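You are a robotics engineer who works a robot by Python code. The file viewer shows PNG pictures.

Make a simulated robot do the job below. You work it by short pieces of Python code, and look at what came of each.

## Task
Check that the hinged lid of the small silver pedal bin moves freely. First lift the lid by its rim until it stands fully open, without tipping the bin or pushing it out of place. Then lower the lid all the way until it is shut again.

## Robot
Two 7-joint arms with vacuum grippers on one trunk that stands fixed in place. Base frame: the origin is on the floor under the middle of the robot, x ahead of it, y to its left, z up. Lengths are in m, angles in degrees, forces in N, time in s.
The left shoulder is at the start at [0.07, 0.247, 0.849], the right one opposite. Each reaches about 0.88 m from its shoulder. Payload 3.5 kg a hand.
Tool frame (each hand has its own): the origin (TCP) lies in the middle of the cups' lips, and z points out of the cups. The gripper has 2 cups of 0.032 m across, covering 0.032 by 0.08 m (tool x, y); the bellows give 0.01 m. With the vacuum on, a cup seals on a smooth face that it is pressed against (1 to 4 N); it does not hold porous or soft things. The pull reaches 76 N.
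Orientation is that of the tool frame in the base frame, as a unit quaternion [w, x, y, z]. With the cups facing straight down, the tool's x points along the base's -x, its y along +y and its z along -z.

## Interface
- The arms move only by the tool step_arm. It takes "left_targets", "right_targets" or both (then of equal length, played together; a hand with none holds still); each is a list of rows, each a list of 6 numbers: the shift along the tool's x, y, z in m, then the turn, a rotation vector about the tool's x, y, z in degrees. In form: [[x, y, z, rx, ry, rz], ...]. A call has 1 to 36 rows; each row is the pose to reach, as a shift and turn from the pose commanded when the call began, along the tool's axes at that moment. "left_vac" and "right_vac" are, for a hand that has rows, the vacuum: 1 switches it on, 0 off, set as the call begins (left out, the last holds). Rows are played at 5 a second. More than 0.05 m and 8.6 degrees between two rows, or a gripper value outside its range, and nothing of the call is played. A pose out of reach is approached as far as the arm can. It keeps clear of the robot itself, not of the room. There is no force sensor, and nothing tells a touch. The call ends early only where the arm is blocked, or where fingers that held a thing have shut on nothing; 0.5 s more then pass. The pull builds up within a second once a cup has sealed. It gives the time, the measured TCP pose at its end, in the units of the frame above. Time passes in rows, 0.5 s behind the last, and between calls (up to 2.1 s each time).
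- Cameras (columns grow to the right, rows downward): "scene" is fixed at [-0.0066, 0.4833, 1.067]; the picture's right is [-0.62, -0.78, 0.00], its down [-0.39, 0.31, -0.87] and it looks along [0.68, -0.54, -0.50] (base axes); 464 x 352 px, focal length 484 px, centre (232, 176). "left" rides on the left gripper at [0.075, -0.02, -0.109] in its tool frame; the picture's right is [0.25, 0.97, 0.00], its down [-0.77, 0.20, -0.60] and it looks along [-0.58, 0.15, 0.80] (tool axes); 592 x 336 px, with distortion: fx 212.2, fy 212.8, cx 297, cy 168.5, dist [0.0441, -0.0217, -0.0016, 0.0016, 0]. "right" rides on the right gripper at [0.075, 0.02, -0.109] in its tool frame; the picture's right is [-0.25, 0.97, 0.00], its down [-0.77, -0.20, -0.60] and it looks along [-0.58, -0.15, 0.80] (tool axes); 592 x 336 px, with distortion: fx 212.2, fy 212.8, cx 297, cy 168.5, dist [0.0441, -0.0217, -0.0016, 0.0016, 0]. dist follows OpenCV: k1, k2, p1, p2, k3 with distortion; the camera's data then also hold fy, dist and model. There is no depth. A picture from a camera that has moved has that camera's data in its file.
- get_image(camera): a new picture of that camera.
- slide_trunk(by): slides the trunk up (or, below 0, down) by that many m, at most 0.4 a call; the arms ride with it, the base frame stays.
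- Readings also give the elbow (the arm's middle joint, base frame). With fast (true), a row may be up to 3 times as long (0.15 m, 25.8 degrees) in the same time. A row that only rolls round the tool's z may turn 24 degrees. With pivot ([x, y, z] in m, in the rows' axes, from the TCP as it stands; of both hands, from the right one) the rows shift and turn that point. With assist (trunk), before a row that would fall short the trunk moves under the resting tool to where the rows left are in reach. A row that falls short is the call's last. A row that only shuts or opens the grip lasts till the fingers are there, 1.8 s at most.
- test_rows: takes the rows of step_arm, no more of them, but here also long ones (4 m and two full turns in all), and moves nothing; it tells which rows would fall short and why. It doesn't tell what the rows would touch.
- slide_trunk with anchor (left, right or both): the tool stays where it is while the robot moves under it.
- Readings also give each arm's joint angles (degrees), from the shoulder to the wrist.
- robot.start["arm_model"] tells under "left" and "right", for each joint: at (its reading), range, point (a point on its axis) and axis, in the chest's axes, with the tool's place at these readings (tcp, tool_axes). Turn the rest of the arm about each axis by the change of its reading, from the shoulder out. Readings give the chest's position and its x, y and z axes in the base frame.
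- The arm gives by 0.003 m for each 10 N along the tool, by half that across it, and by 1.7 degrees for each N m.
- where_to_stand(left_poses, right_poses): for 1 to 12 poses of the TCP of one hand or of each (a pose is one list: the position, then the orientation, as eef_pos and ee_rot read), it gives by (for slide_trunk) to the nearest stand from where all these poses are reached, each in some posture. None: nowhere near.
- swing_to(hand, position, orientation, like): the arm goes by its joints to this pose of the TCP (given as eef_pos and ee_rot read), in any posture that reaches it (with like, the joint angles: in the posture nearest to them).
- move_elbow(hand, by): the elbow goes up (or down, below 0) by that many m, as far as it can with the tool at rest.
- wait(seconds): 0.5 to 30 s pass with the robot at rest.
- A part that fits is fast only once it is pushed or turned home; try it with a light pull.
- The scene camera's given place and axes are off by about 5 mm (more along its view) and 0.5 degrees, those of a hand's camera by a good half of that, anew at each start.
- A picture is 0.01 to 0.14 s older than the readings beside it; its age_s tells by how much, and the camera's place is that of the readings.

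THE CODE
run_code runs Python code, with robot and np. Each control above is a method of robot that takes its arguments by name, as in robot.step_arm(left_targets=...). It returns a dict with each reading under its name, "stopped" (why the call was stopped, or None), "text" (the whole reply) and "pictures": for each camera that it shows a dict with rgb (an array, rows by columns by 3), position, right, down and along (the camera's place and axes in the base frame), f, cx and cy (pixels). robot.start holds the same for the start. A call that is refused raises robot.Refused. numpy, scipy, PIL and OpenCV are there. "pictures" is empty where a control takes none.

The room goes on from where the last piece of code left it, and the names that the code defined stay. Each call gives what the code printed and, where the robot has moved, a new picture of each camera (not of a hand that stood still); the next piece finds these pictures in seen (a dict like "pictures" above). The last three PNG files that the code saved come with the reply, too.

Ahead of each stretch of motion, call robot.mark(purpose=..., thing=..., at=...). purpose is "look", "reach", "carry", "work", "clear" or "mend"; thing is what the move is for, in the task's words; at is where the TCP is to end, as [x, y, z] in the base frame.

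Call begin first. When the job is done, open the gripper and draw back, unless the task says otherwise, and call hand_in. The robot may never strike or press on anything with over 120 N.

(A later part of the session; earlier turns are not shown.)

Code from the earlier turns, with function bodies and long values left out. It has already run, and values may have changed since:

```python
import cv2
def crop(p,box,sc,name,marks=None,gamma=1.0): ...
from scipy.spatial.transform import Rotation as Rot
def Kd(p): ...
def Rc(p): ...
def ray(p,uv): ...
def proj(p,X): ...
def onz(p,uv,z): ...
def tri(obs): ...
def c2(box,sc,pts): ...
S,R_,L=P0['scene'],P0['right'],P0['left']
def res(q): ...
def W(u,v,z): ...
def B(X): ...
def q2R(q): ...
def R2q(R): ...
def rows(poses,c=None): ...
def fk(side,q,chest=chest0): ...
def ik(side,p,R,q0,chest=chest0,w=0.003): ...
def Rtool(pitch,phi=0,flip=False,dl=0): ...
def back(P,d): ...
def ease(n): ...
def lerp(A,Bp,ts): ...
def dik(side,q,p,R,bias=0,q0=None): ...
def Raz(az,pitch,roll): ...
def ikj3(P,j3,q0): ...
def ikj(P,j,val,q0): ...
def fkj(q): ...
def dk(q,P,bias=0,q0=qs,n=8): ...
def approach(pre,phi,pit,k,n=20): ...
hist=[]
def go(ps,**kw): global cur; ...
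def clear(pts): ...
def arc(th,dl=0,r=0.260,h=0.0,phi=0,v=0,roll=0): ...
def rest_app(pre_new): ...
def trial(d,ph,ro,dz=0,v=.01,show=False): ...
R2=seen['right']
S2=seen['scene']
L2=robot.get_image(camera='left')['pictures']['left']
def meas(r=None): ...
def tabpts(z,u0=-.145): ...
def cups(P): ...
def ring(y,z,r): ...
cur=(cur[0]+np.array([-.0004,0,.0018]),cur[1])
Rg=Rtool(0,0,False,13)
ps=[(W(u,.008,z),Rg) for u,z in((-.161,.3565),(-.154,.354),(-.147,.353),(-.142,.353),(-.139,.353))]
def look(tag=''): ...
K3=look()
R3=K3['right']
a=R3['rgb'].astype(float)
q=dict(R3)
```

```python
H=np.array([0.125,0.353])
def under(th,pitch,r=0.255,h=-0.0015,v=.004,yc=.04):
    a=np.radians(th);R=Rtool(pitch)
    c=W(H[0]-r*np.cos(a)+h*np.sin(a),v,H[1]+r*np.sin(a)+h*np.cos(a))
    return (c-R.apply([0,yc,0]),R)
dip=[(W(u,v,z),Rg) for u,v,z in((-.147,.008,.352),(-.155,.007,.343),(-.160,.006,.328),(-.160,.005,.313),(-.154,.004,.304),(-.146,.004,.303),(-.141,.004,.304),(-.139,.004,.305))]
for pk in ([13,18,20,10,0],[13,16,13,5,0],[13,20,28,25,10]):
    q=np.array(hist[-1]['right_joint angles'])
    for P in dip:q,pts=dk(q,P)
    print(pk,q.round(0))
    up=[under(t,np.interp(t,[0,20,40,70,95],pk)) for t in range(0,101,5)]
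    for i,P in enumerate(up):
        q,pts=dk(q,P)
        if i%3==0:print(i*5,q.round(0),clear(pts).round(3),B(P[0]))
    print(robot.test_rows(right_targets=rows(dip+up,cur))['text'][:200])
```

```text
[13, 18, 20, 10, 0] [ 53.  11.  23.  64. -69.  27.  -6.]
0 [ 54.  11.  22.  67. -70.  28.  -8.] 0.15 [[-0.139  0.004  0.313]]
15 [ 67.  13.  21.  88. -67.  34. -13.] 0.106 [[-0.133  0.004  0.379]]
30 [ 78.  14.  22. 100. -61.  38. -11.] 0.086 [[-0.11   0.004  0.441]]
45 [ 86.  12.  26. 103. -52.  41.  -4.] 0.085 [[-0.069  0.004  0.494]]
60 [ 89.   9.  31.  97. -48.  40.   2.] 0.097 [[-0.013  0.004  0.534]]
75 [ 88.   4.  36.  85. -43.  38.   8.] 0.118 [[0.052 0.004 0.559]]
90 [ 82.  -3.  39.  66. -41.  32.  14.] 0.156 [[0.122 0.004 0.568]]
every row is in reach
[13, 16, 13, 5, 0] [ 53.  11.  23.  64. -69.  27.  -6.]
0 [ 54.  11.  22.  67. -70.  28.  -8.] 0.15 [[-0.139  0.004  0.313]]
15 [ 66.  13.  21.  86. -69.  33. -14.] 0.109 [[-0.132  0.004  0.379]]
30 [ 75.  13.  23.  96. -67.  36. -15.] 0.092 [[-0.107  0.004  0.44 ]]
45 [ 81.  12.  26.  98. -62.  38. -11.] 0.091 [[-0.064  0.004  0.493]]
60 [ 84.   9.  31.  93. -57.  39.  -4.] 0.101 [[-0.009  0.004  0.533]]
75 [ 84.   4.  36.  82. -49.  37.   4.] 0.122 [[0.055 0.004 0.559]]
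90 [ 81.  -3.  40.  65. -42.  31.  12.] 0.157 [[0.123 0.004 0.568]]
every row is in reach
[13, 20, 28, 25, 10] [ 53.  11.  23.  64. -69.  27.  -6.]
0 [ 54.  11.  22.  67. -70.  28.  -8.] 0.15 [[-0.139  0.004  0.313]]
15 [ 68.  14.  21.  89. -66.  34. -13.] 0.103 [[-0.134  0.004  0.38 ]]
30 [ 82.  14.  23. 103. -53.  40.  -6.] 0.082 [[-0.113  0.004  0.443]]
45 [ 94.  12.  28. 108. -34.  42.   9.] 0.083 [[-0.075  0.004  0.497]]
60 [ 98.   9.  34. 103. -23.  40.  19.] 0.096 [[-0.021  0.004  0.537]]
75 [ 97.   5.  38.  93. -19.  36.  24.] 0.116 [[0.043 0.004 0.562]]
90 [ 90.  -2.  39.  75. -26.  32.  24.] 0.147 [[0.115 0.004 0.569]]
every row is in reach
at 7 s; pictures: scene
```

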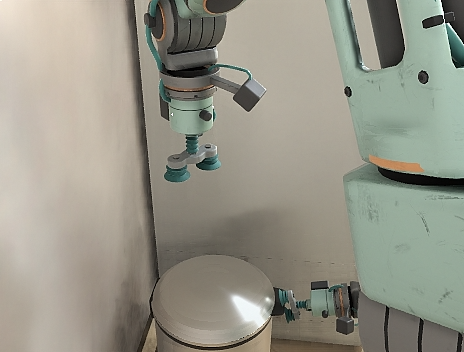

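```python
robot.mark(purpose='mend',thing='rim of the pedal bin lid',at=[float(x) for x in dip[-1][0]])
r=go(dip)
K4=look()
```

```text
clock: 8.9
left_eef_pos: [0.45, 0.1852, 0.7566]
left_ee_rot: [0.0, 0.0, 1.0, 0.0]
left_joint angles: [161.0, 1.0, 12.9, 120.7, 6.7, -40.7, 7.6]
left_elbow: [0.2145, 0.246, 1.1726]
right_eef_pos: [0.4885, -0.0404, 0.3041]
right_ee_rot: [0.24, 0.301, 0.722, 0.574]
right_joint angles: [51.5, 11.9, 26.1, 64.0, -67.5, 24.7, -7.8]
right_elbow: [0.3263, -0.3073, 0.6079]
right joints allow a turn about the tool's z of: [250.0, -200.0]
trunk travel left (down, up): [-0.345, 0.495]
chest position: [0.0004, 0.0007, 0.8487]
chest axes: [[1.0, 0.0, -0.0001], [0.0, 1.0, 0.0], [0.0001, 0.0, 1.0]]
stopped None
err [ 0.    -0.001 -0.001] [ 0.005  0.076 -0.077] elbow [[-0.443 -0.073  0.608]] 0.15629369935667897
tcp [[-0.14   0.003  0.304]]
at 9 s; pictures: scene, right, a.png, b.png, c.png
```

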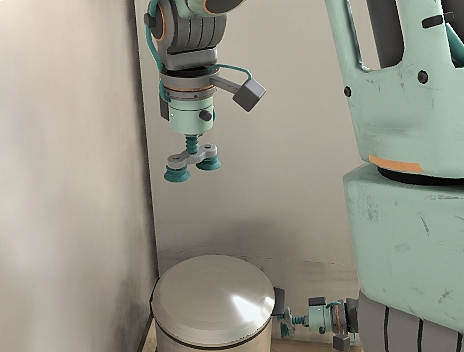

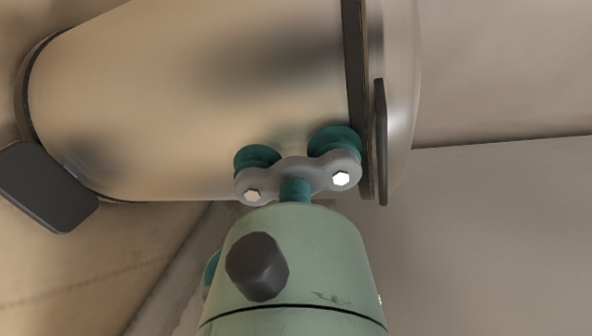

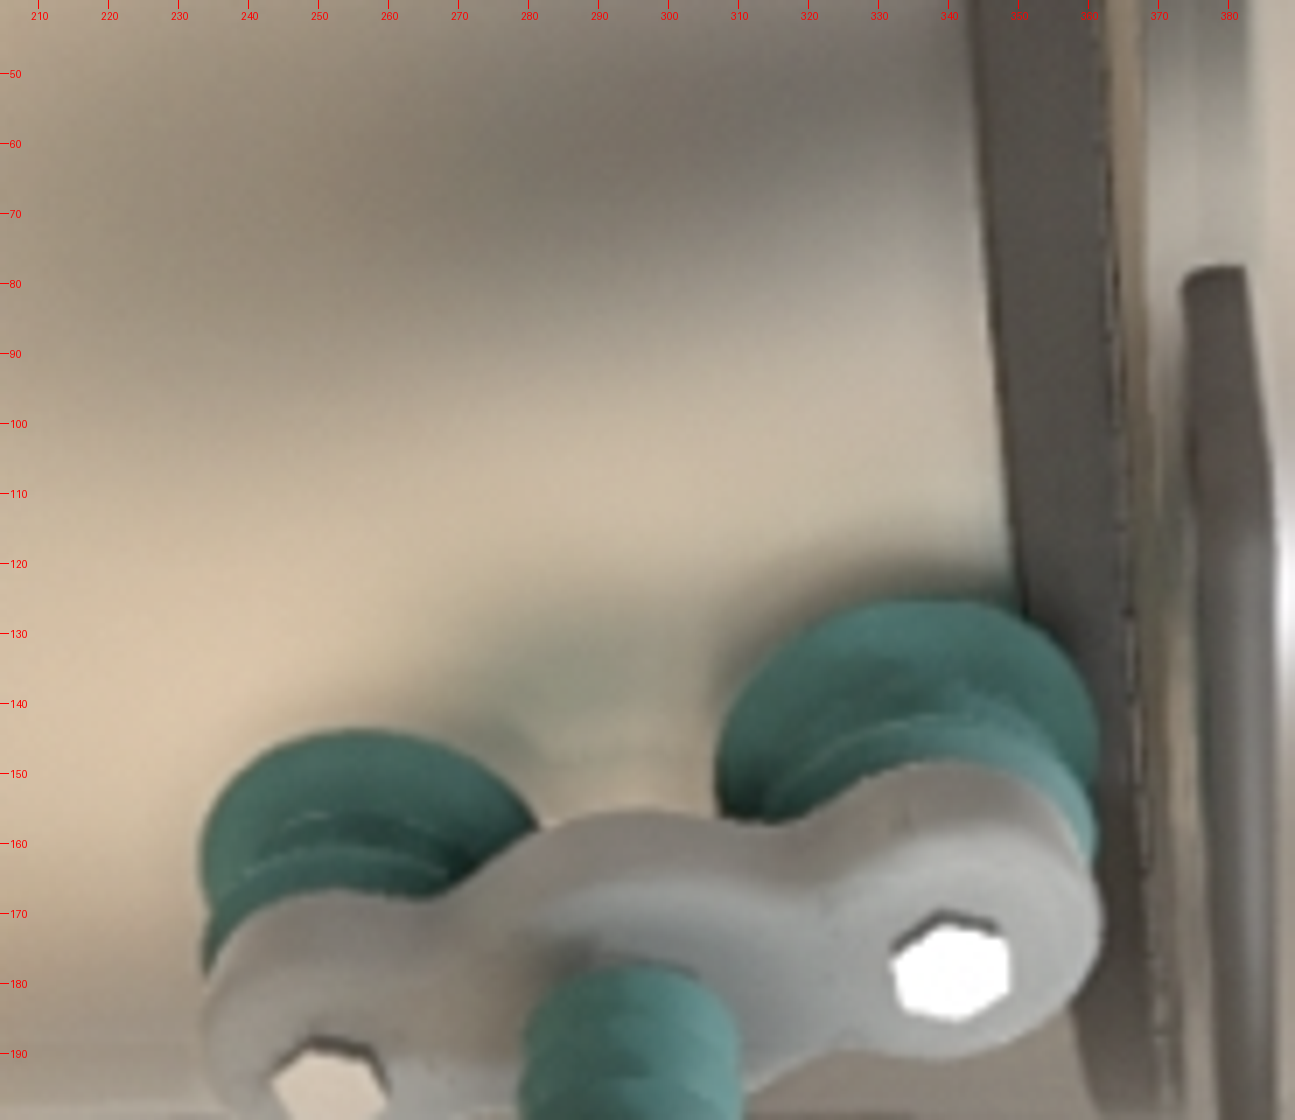

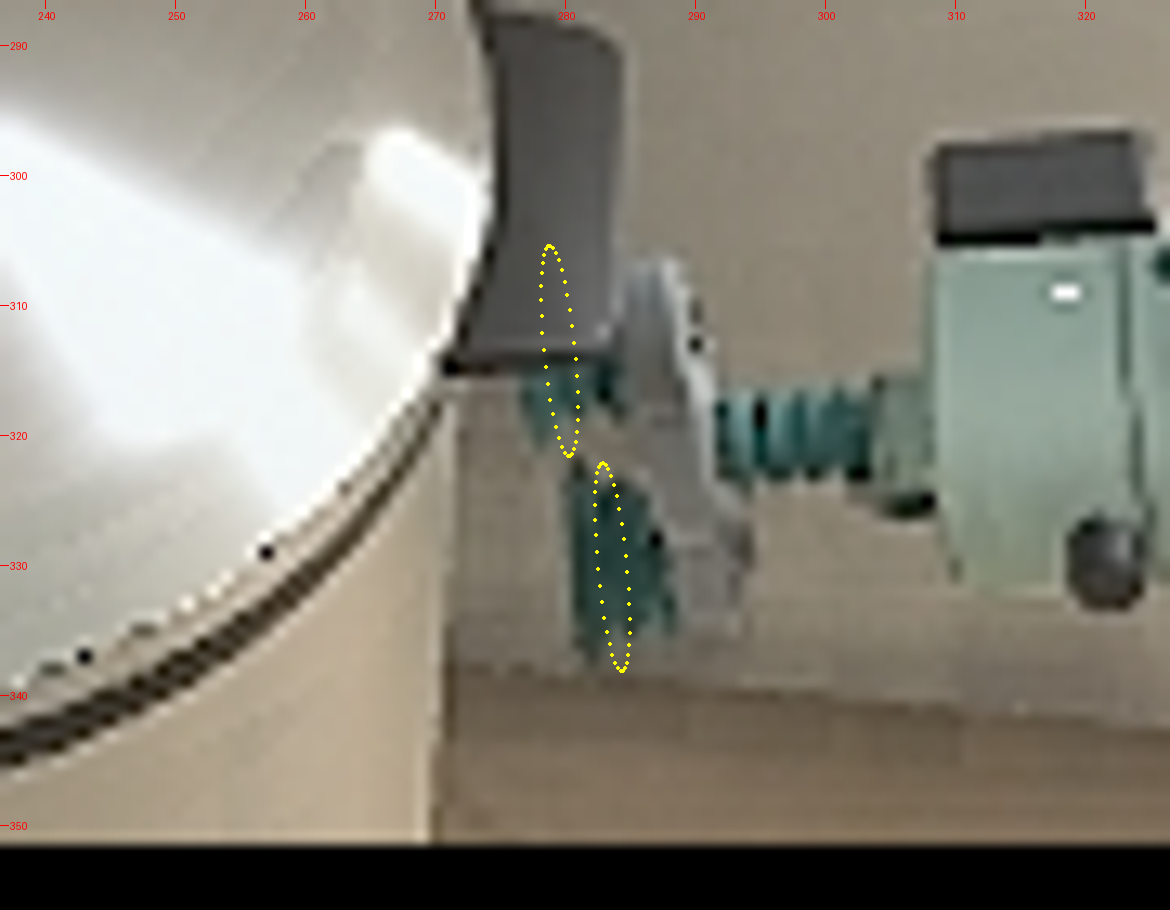

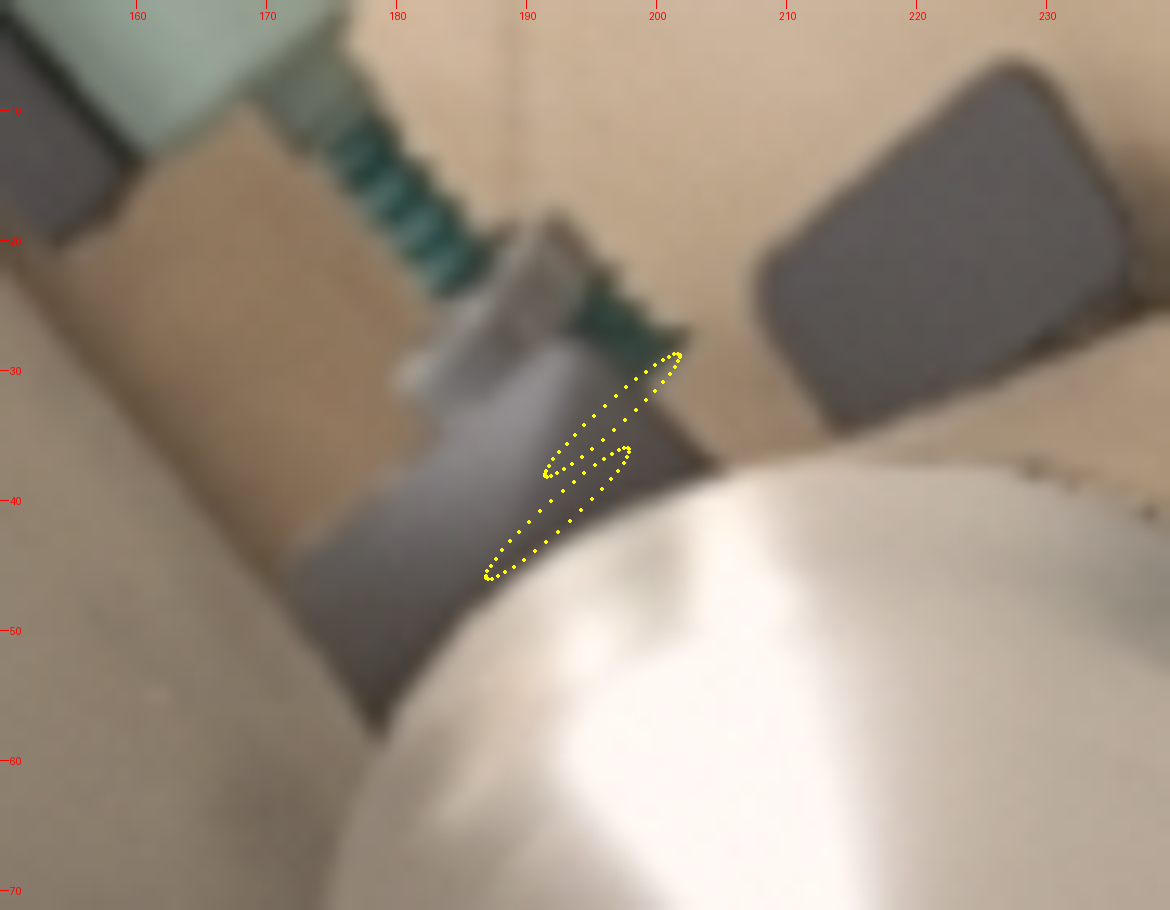

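```python
ps=[under(t,13+max(t,0)*.1,r=np.interp(t,[0,12],[.2545,.252])) for t in(-1,0.3,2,4,6.3,8.6,10.6,12)]
robot.mark(purpose='work',thing='lid of the pedal bin',at=[float(x) for x in ps[-1][0]])
r=go(ps)
def look():
    Pm=meas();out={c:robot.get_image(camera=c)['pictures'][c] for c in('scene','right','left')}
    crop(out['right'],(200,20,440,230),6,'a.png',gamma=.7)
    for c,n,w in(('scene','b.png',55),('left','c.png',70)):
        u,v=proj(out[c],Pm[0])[0].round().astype(int)
        crop(out[c],(u-w,v-w,u+w,v+w),1000//(2*w),n,[(proj(out[c],cups(Pm)),(255,255,0))],gamma=.8)
    print('tcp',B(Pm[0]));return out
K5=look()
```

```text
clock: 10.9
left_eef_pos: [0.45, 0.1852, 0.7566]
left_ee_rot: [0.0, 0.0, 1.0, 0.0]
left_joint angles: [161.0, 1.0, 12.9, 120.7, 6.7, -40.7, 7.6]
left_elbow: [0.2145, 0.246, 1.1726]
right_eef_pos: [0.4938, -0.0339, 0.3628]
right_ee_rot: [0.239, 0.305, 0.728, 0.566]
right_joint angles: [61.8, 14.2, 24.9, 81.3, -67.8, 29.5, -14.2]
right_elbow: [0.3627, -0.3232, 0.6572]
right joints allow a turn about the tool's z of: [250.0, -170.0]
trunk travel left (down, up): [-0.345, 0.495]
chest position: [0.0005, 0.0007, 0.8487]
chest axes: [[1.0, 0.0, -0.0002], [0.0, 1.0, 0.0], [0.0002, 0.0, 1.0]]
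stopped None
err [ 0.    -0.    -0.002] [ 0.007 -0.217 -0.106] elbow [[-0.428 -0.11   0.657]] 0.11765669259693148
tcp [[-0.131  0.004  0.363]]
at 11 s; pictures: scene, right, a.png, b.png, c.png
```

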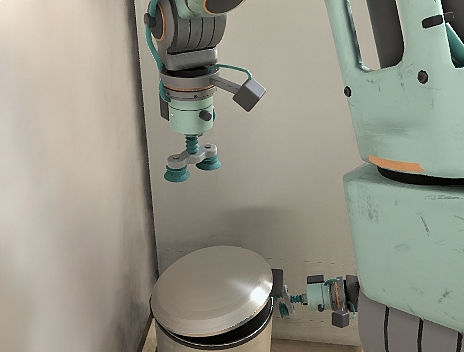

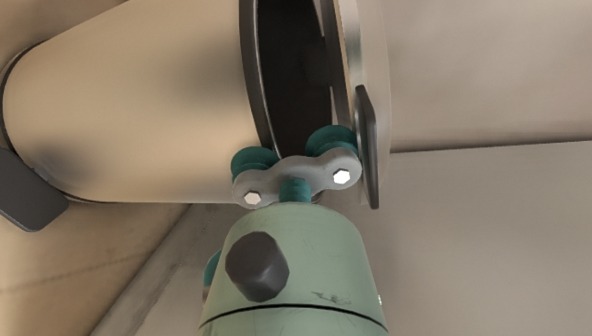

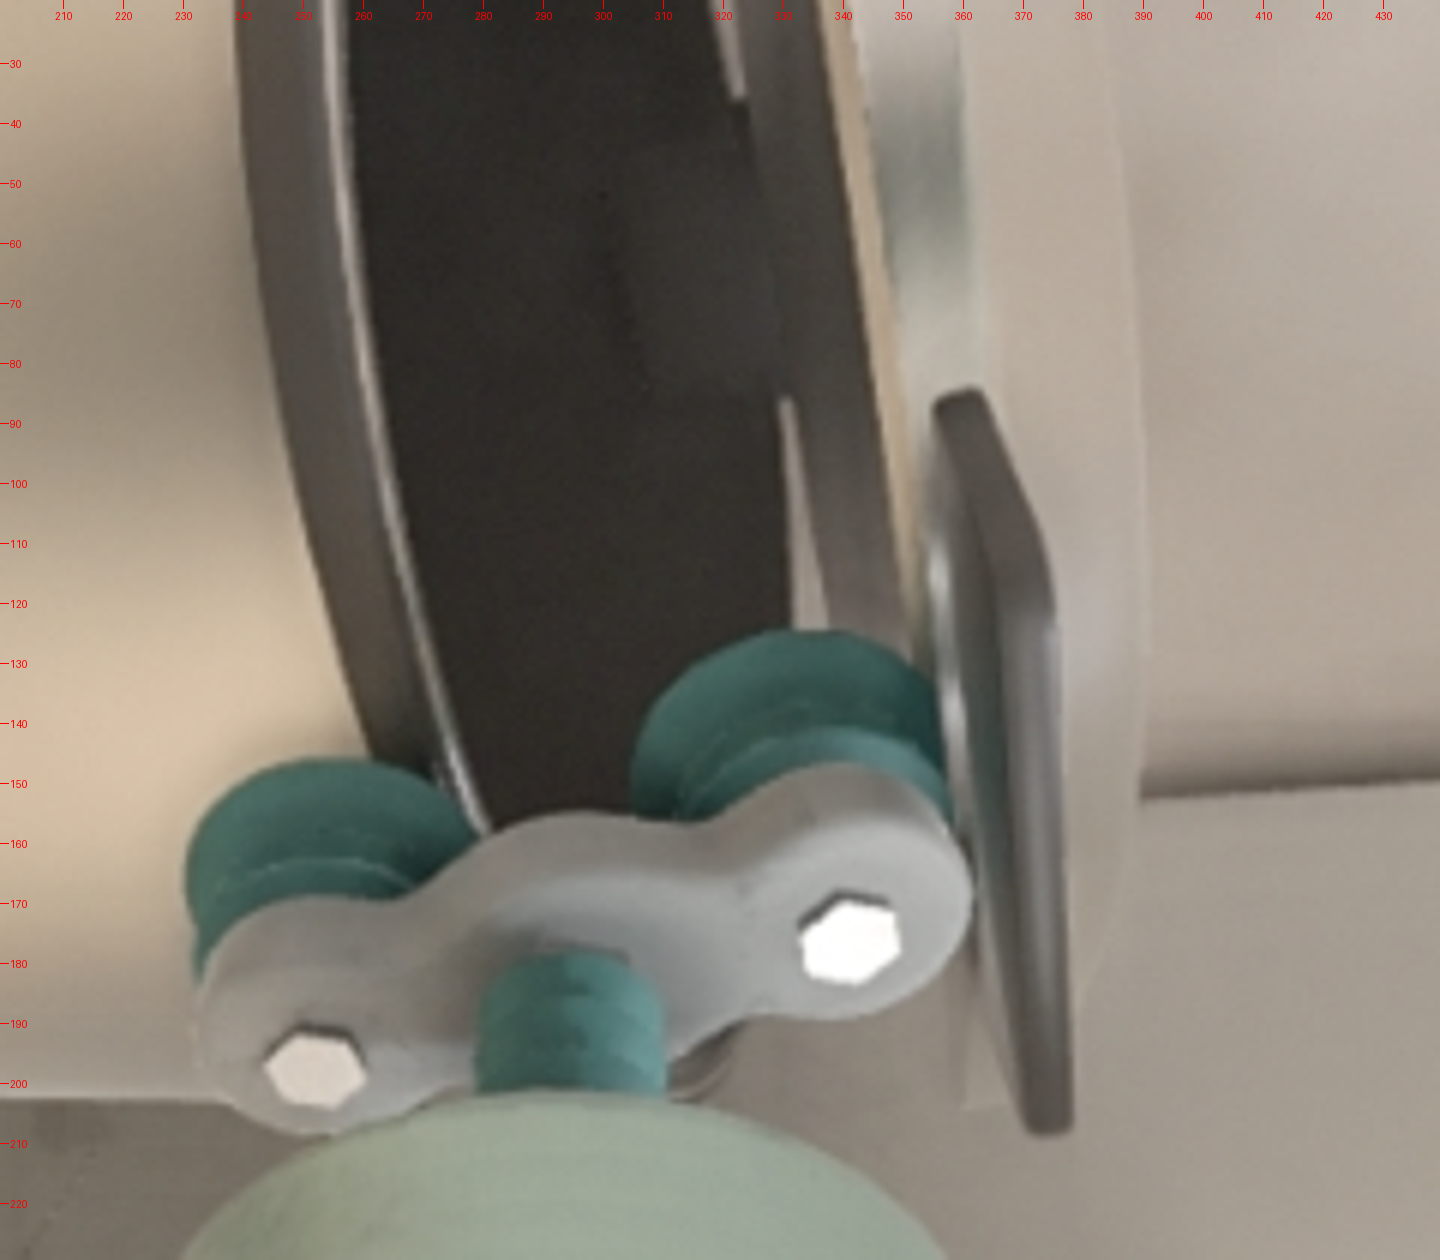

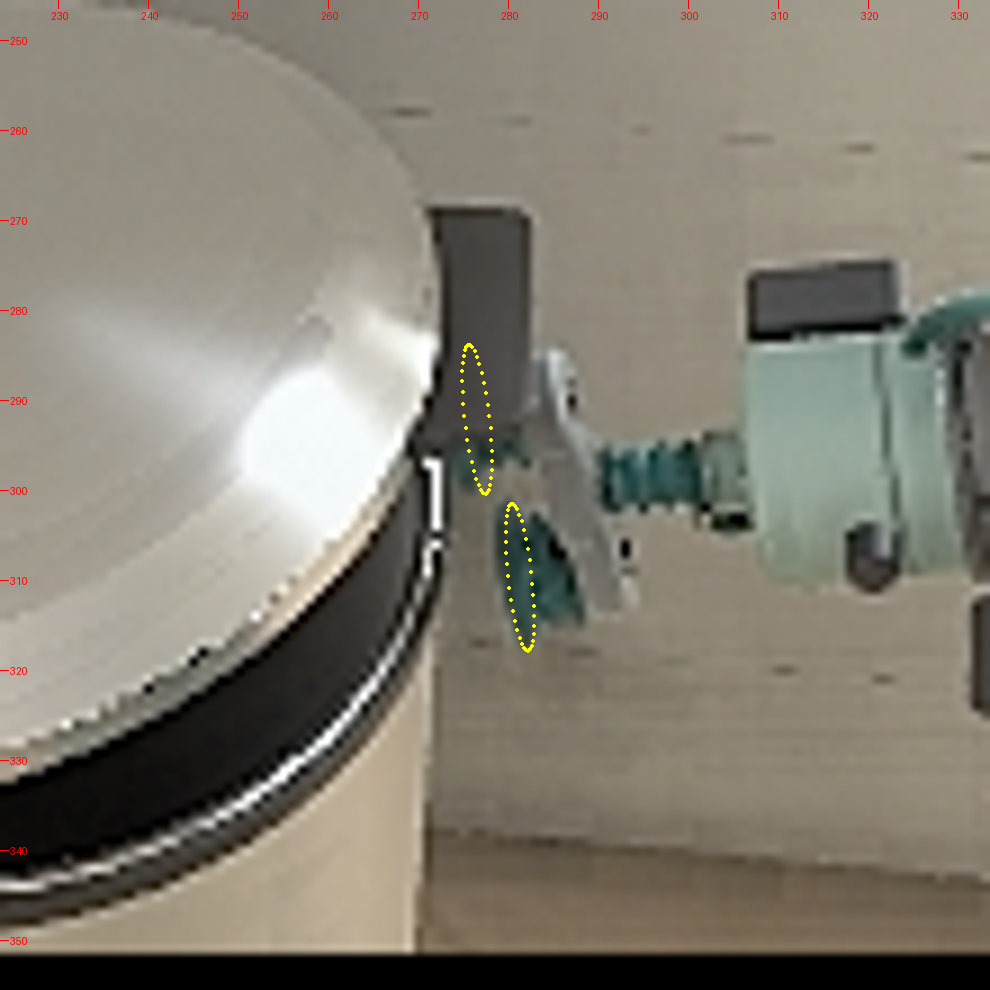

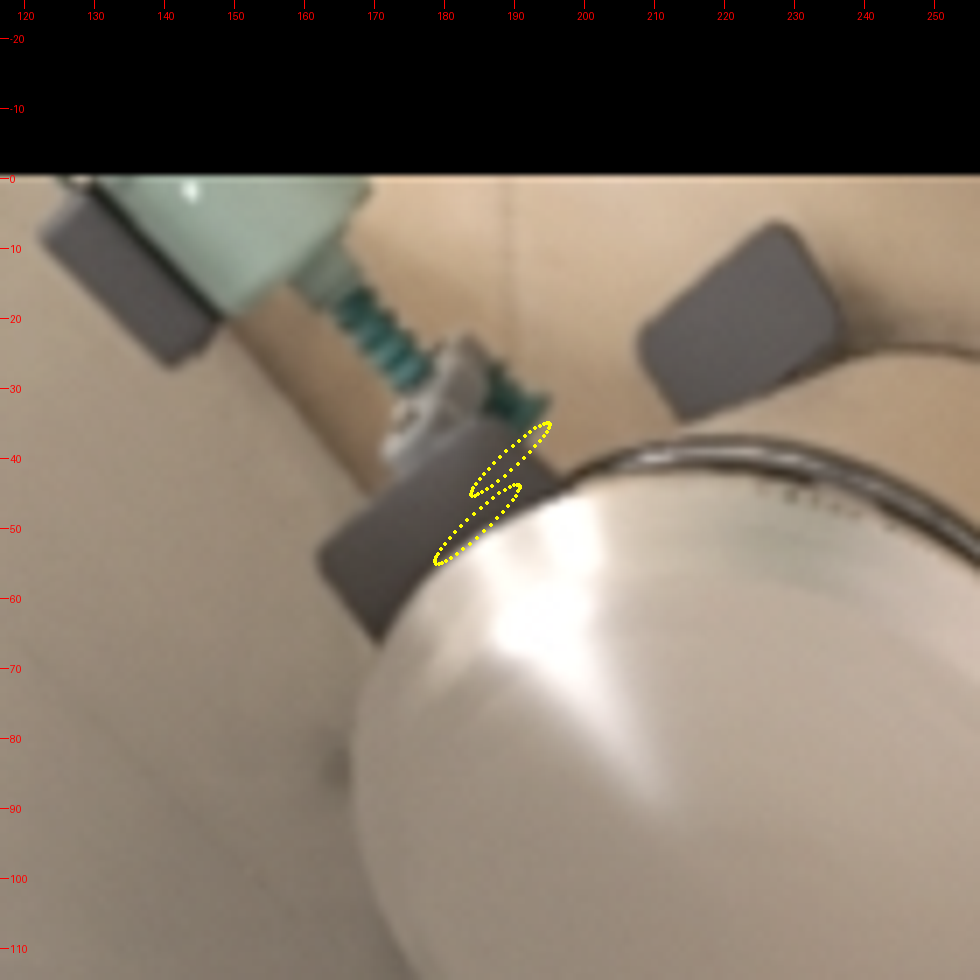

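```python
def under(th,pitch,r=0.252,h=-0.0015,v=.004,yc=.04,az=0,roll=0):
    a=np.radians(th);R=Rot.from_euler('z',az,degrees=True)*Rtool(pitch)*Rot.from_euler('z',roll,degrees=True)
    c=W(H[0]-r*np.cos(a)+h*np.sin(a),v,H[1]+r*np.sin(a)+h*np.cos(a))
    return (c-R.apply([0,yc,0]),R)
for pk,az in (([14.2,14,13,8],0),([14.2,13,5,3],0),([14.2,13,8,5],8),([14.2,13,8,5],-8),([14.2,13,8,5],14)):
    q=np.array(hist[-1]['right_joint angles']);cl=[];j5=[]
    for t in range(15,80,5):
        q,pts=dk(q,under(t,np.interp(t,[12,20,40,70],pk),az=np.interp(t,[12,32,80],[0,az,0])));cl.append(clear(pts));j5.append(q[4])
    print(pk,az,np.array(cl),min(j5).round(0))
def lidpts(th):
    a=np.radians(th);t=np.linspace(0,2*np.pi,70)
    loc=np.r_[np.c_[.1255*np.cos(t),.1255*np.sin(t),.353+0*t],[[-.1453,v,.354] for v in np.linspace(-.031,.031,10)],[[u,sg*.035,.354] for u in np.linspace(-.142,-.121,5) for sg in(1,-1)]]
    r=H[0]-loc[:,0];h=loc[:,2]-H[1]
    return np.array([W(H[0]-ri*np.cos(a)+hi*np.sin(a),v,H[1]+ri*np.sin(a)+hi*np.cos(a)) for ri,hi,v in zip(r,h,loc[:,1])])
crop(K5['right'],(200,0,440,230),5,'a.png',[(proj(K5['right'],lidpts(11.4)),(255,0,0))],gamma=.6)
```

```text
[14.2, 14, 13, 8] 0 [0.11  0.102 0.095 0.09  0.087 0.086 0.086 0.088 0.091 0.095 0.1   0.106 0.113] -68.0
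[14.2, 13, 5, 3] 0 [0.111 0.104 0.101 0.098 0.098 0.098 0.097 0.098 0.099 0.102 0.107 0.112 0.119] -71.0
[14.2, 13, 8, 5] 8 [0.11  0.101 0.095 0.091 0.089 0.089 0.089 0.091 0.094 0.098 0.104 0.11  0.117] -68.0
[14.2, 13, 8, 5] -8 [0.112 0.107 0.105 0.104 0.102 0.1   0.098 0.097 0.098 0.1   0.104 0.109 0.115] -72.0
[14.2, 13, 8, 5] 14 [0.109 0.099 0.093 0.088 0.087 0.087 0.088 0.09  0.093 0.098 0.104 0.111 0.118] -68.0
at 11 s; pictures: a.png
```

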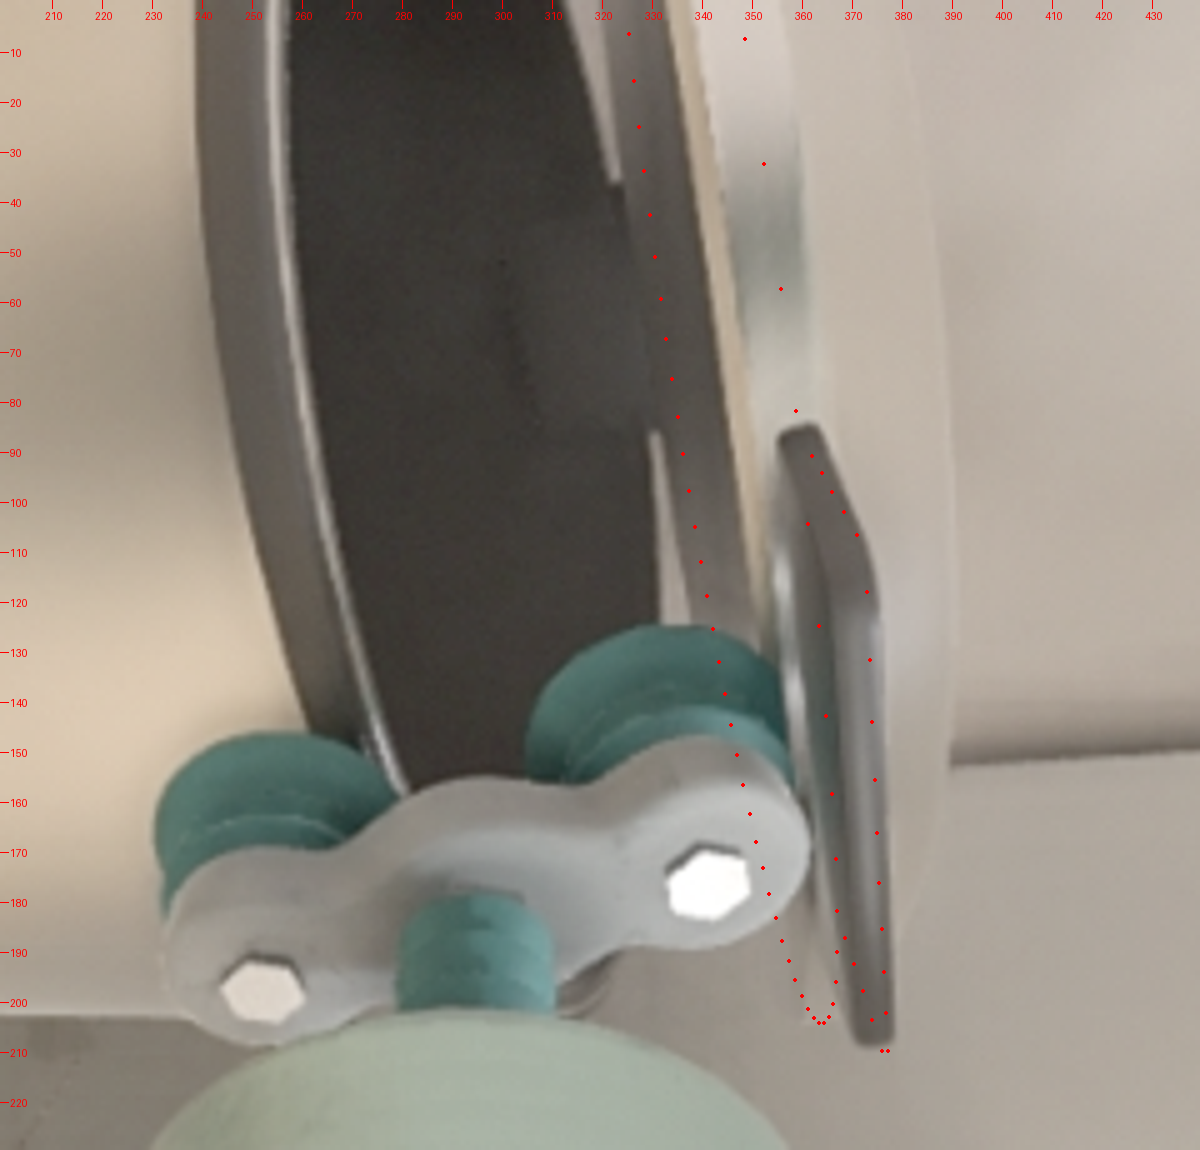

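```python
def path(t,**k):
    return under(t,np.interp(t,[0,12,20,40,70,90],[13,14.2,13,8,5,3]),az=np.interp(t,[12,32,75],[0,-5,0]),**k)
ps=[path(12+43*e) for e in ease(15)]
robot.mark(purpose='work',thing='lid of the pedal bin',at=[float(x) for x in ps[-1][0]])
r=go(ps)
def look(th):
    Pm=meas();out={c:robot.get_image(camera=c)['pictures'][c] for c in('scene','right','left')}
    crop(out['right'],(60,0,440,260),4,'a.png',[(proj(out['right'],lidpts(th)),(255,0,0))],gamma=.7)
    crop(out['scene'],(110,110,320,352),5,'b.png',[(proj(out['scene'],lidpts(th)),(255,0,0)),(proj(out['scene'],cups(Pm)[::2]),(255,255,0))],gamma=.8)
    crop(out['left'],(100,0,330,260),5,'c.png',[(proj(out['left'],lidpts(th)),(255,0,0)),(proj(out['left'],cups(Pm)[::2]),(255,255,0))],gamma=.8)
    print('tcp',B(Pm[0]));return out
K6=look(55)
```

```text
clock: 14.2
left_eef_pos: [0.45, 0.1852, 0.7566]
left_ee_rot: [0.0, 0.0, 1.0, 0.0]
left_joint angles: [161.0, 1.0, 12.9, 120.7, 6.7, -40.7, 7.6]
left_elbow: [0.2145, 0.246, 1.1726]
right_eef_pos: [0.571, 0.0402, 0.5176]
right_ee_rot: [0.27, 0.304, 0.682, 0.608]
right_joint angles: [78.8, 11.1, 33.7, 92.7, -60.4, 38.6, -11.8]
right_elbow: [0.4127, -0.2982, 0.7562]
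right joints allow a turn about the tool's z of: [240.0, -190.0]
trunk travel left (down, up): [-0.345, 0.495]
chest position: [0.0005, 0.0007, 0.8487]
chest axes: [[1.0, 0.0, -0.0002], [0.0, 1.0, 0.0], [0.0002, 0.0, 1.0]]
stopped None
err [ 0.002 -0.001 -0.001] [ 0.101 -0.243  0.108] elbow [[-0.375 -0.127  0.756]] 0.09799566443190635
tcp [[-0.024  0.002  0.518]]
at 14 s; pictures: scene, right, a.png, b.png, c.png
```

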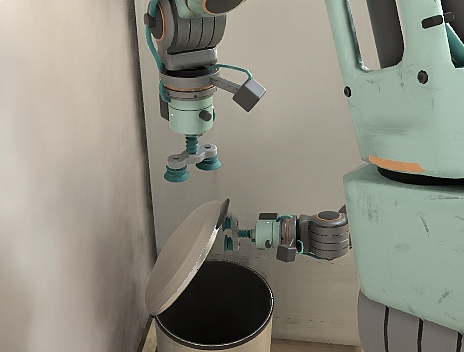

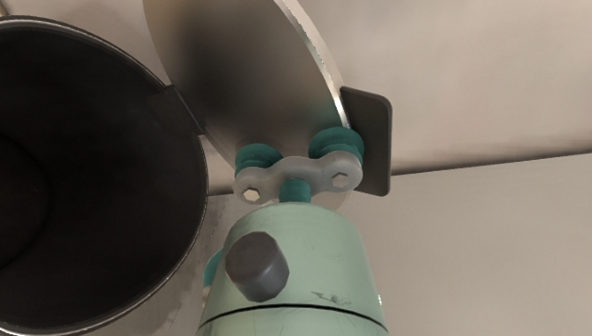

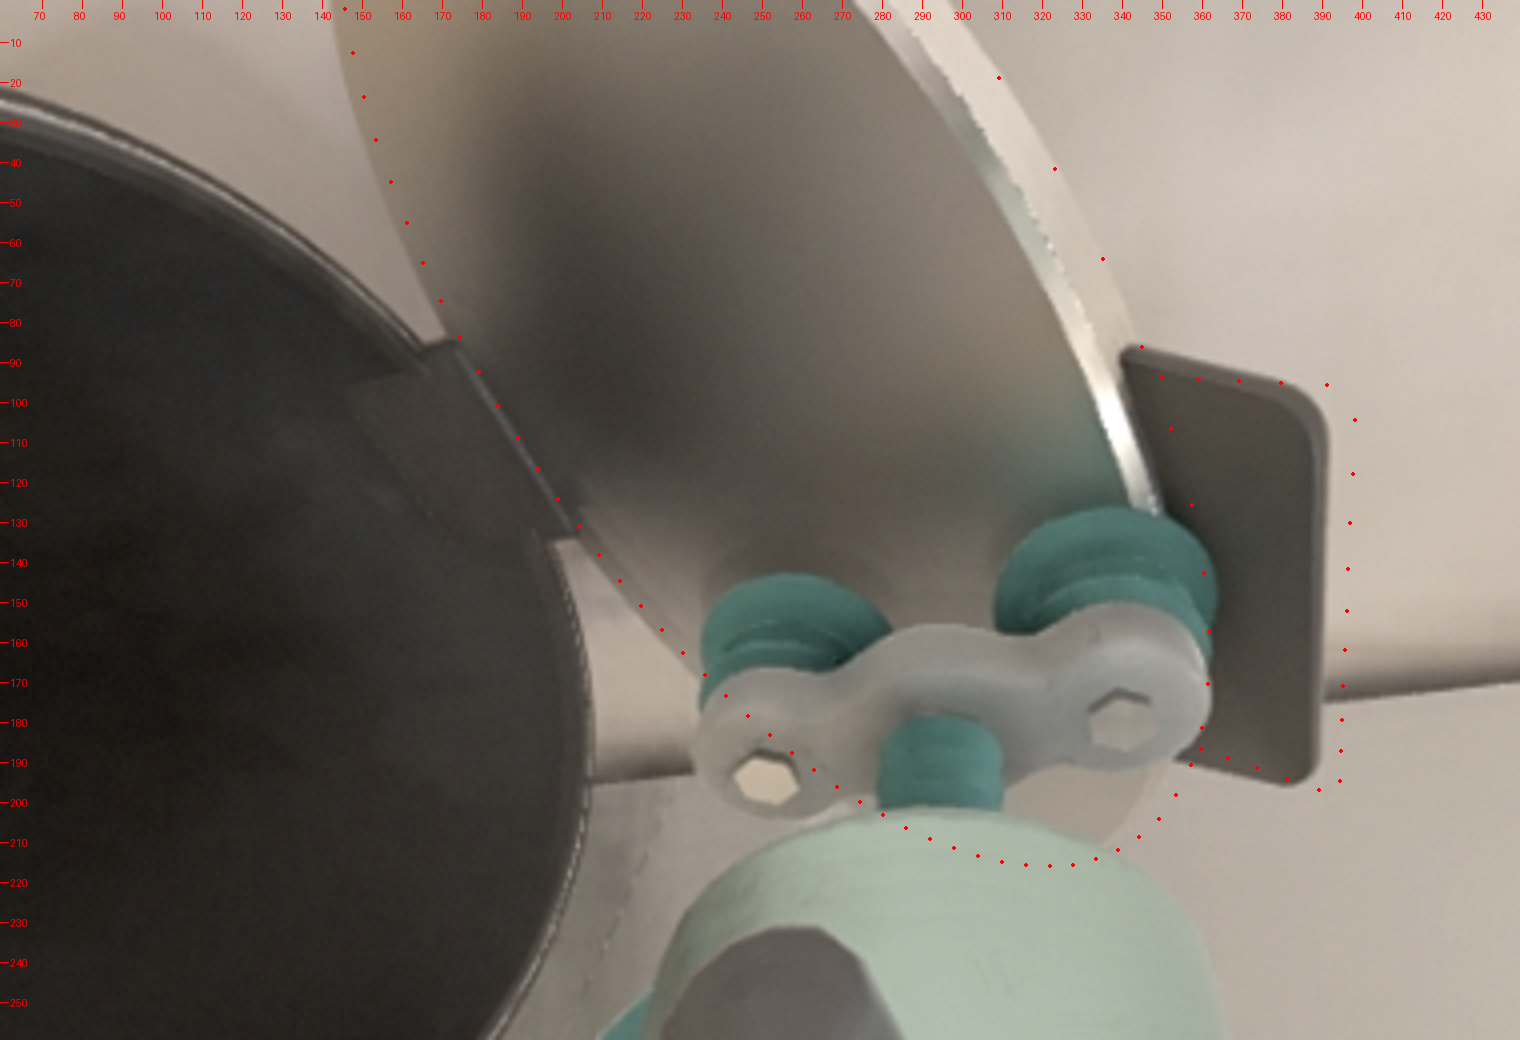

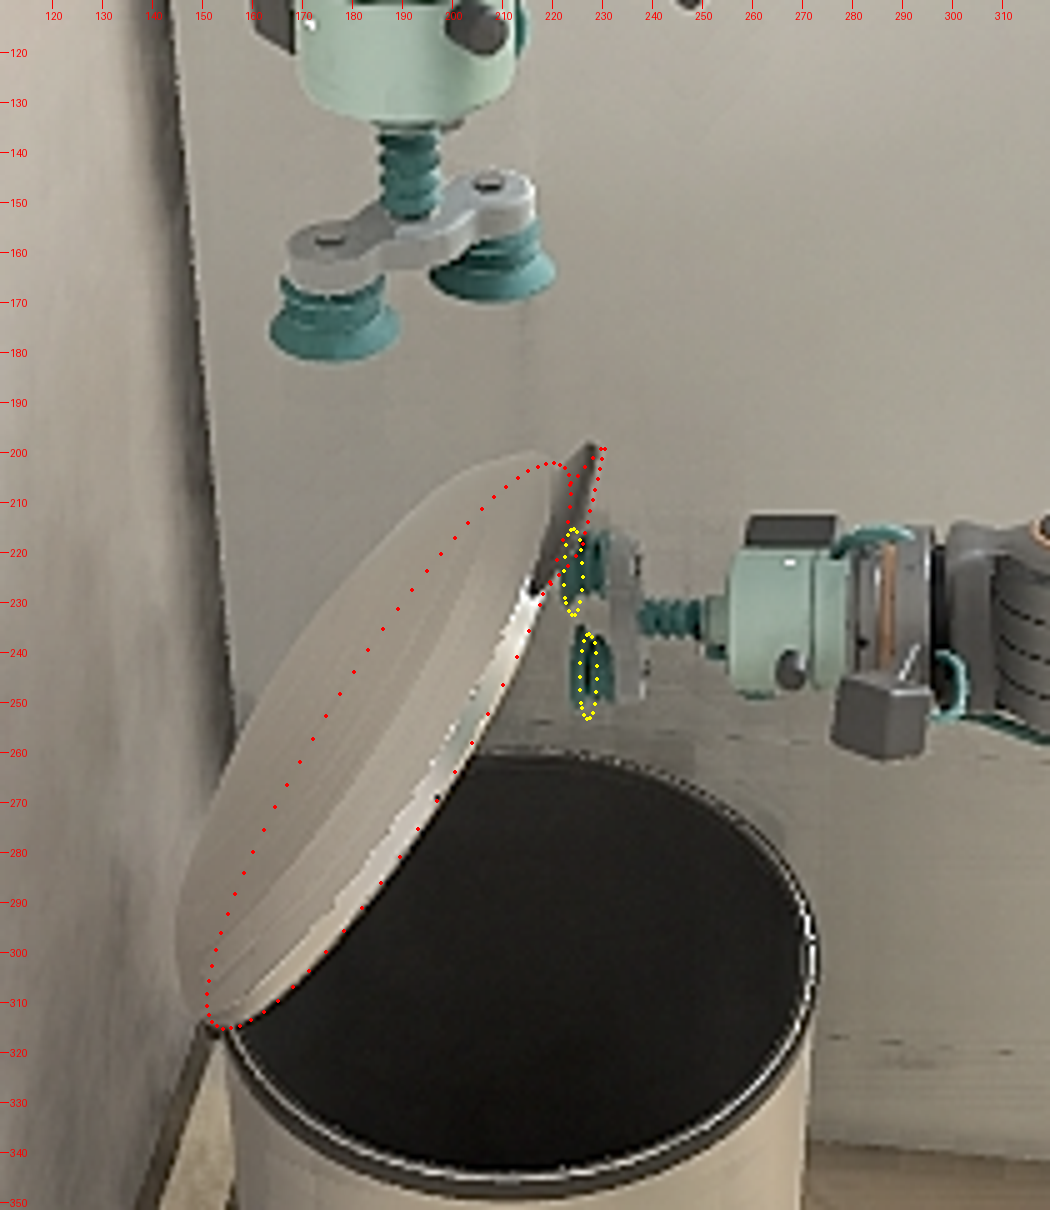

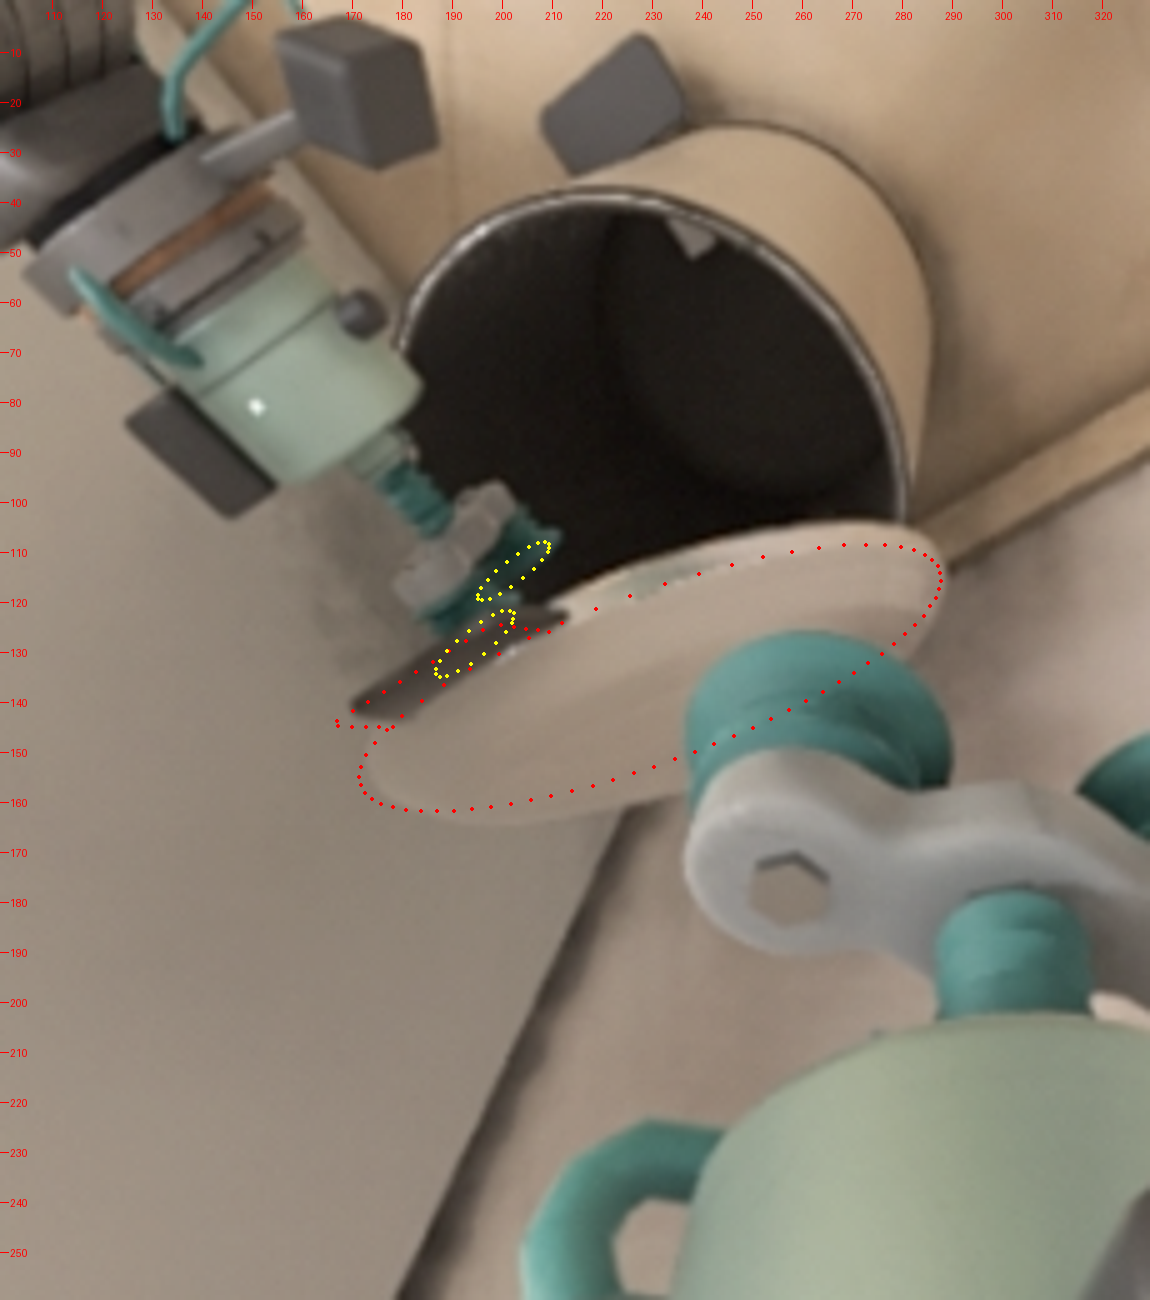

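```python
R6=K6['right']
for a,b in(((451.3,110),(173,85)),((429,130.5),(202.5,132))):
    X,e=tri([(R_,a),(R6,b)]);print(B(X),e)
def gray(p): return cv2.cvtColor(p['rgb'],cv2.COLOR_RGB2GRAY).astype(np.float32)
def teal(p):
    a=p['rgb'].astype(np.float32);return np.clip(((a[...,1]-a[...,0])/(a[...,1]+a[...,0]+10))*8,0,1)
def match(A,Bi,box,m=14):
    x0,y0,x1,y1=box;T=A[y0:y1,x0:x1];m=min(m,y0,A.shape[0]-y1)
    c=cv2.matchTemplate(Bi[y0-m:y1+m,x0-m:x1+m],T,cv2.TM_CCOEFF_NORMED);j,i=np.unravel_index(c.argmax(),c.shape)
    sub=lambda v,k:0 if k in(0,len(v)-1) else .5*(v[k-1]-v[k+1])/(v[k-1]-2*v[k]+v[k+1])
    return np.array([i-m+sub(c[j],i),j-m+sub(c[:,i],j)])
def state(K):
    A,Bi=teal(R2),teal(K['right'])
    return dict(up=match(A,Bi,(302,120,366,160)).round(1),low=match(A,Bi,(228,139,286,175)).round(1),binS=match(gray(K6['scene']),gray(K['scene']),(240,285,278,340),8).round(2),binL=match(gray(K6['left']),gray(K['left']),(205,32,280,90),8).round(2))
for K in(K3,K4,K5,K6):print(state(K))
crop(R6,(130,40,250,190),8,'a.png',gamma=.5)
```

```text
[[0.132 0.032 0.347]] [array([-0.4,  0.1]), array([ 0.1, -0.6])]
[[ 0.129 -0.036  0.35 ]] [array([-0.6, -0.1]), array([ 0.4, -0.9])]
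{'up': array([-1.8,  2.5]), 'low': array([-3.4,  6.4]), 'binS': array([-8, -8]), 'binL': array([-8,  8])}
{'up': array([ 0.6, -0.8]), 'low': array([ 0.2, -0.2]), 'binS': array([-8, -8]), 'binL': array([-8,  8])}
{'up': array([-2.9, -1. ]), 'low': array([-1.6,  2. ]), 'binS': array([-5.41,  8.  ]), 'binL': array([ 3.55, -4.12])}
{'up': array([1.7, 0.7]), 'low': array([ 1.3, -1.2]), 'binS': array([ 0., -0.]), 'binL': array([-0., -0.])}
at 14 s; pictures: a.png
```

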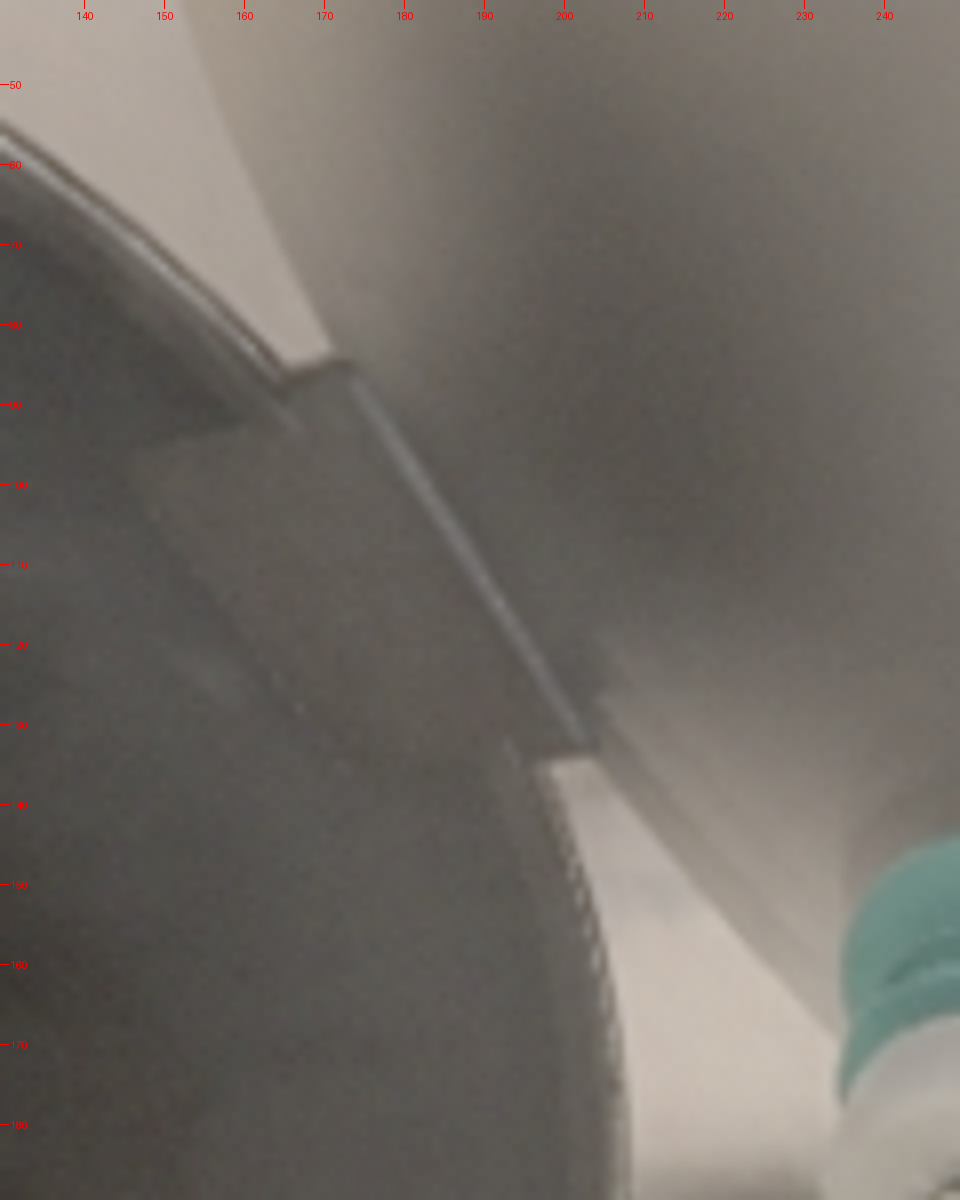

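```python
H=np.array([0.126,0.348])
def path(t,r=.254,**k):
    return under(t,np.interp(t,[0,12,20,40,70,90],[13,14.2,13,8,3,0]),r=r,h=0,az=np.interp(t,[12,32,75],[0,-5,0]),**k)
def snap(): return {c:robot.get_image(camera=c)['pictures'][c] for c in('scene','right','left')}
def quiet(ps,**kw):
    global cur
    r=robot.step_arm(right_targets=rows(ps,cur),**kw);cur=ps[-1];hist.append(r);return r
robot.mark(purpose='work',thing='lid of the pedal bin',at=[float(x) for x in path(85)[0]])
r=quiet([path(55.2+14.8*e) for e in ease(6)]);th=70;log={}
while True:
    K=snap();st=state(K);log[th]=K;print(th,r['stopped'],B(meas()[0]),st)
    if r['stopped'] or st['up'][1]>2.3 or st['up'][0]>3.5 or np.abs(st['binS']).max()>.4 or np.abs(st['binL']).max()>.4 or th>=85:break
    r=quiet([path(th+1.5),path(th+3)]);th+=3
K7=look(th)
```

```text
70 None [[0.039 0.004 0.545]] {'up': array([4.4, 2.8]), 'low': array([ 4.8, -4. ]), 'binS': array([-0.  , -0.01]), 'binL': array([ 0.14, -0.04])}
tcp [[0.039 0.004 0.545]]
at 16 s; pictures: scene, right, a.png, b.png, c.png
```

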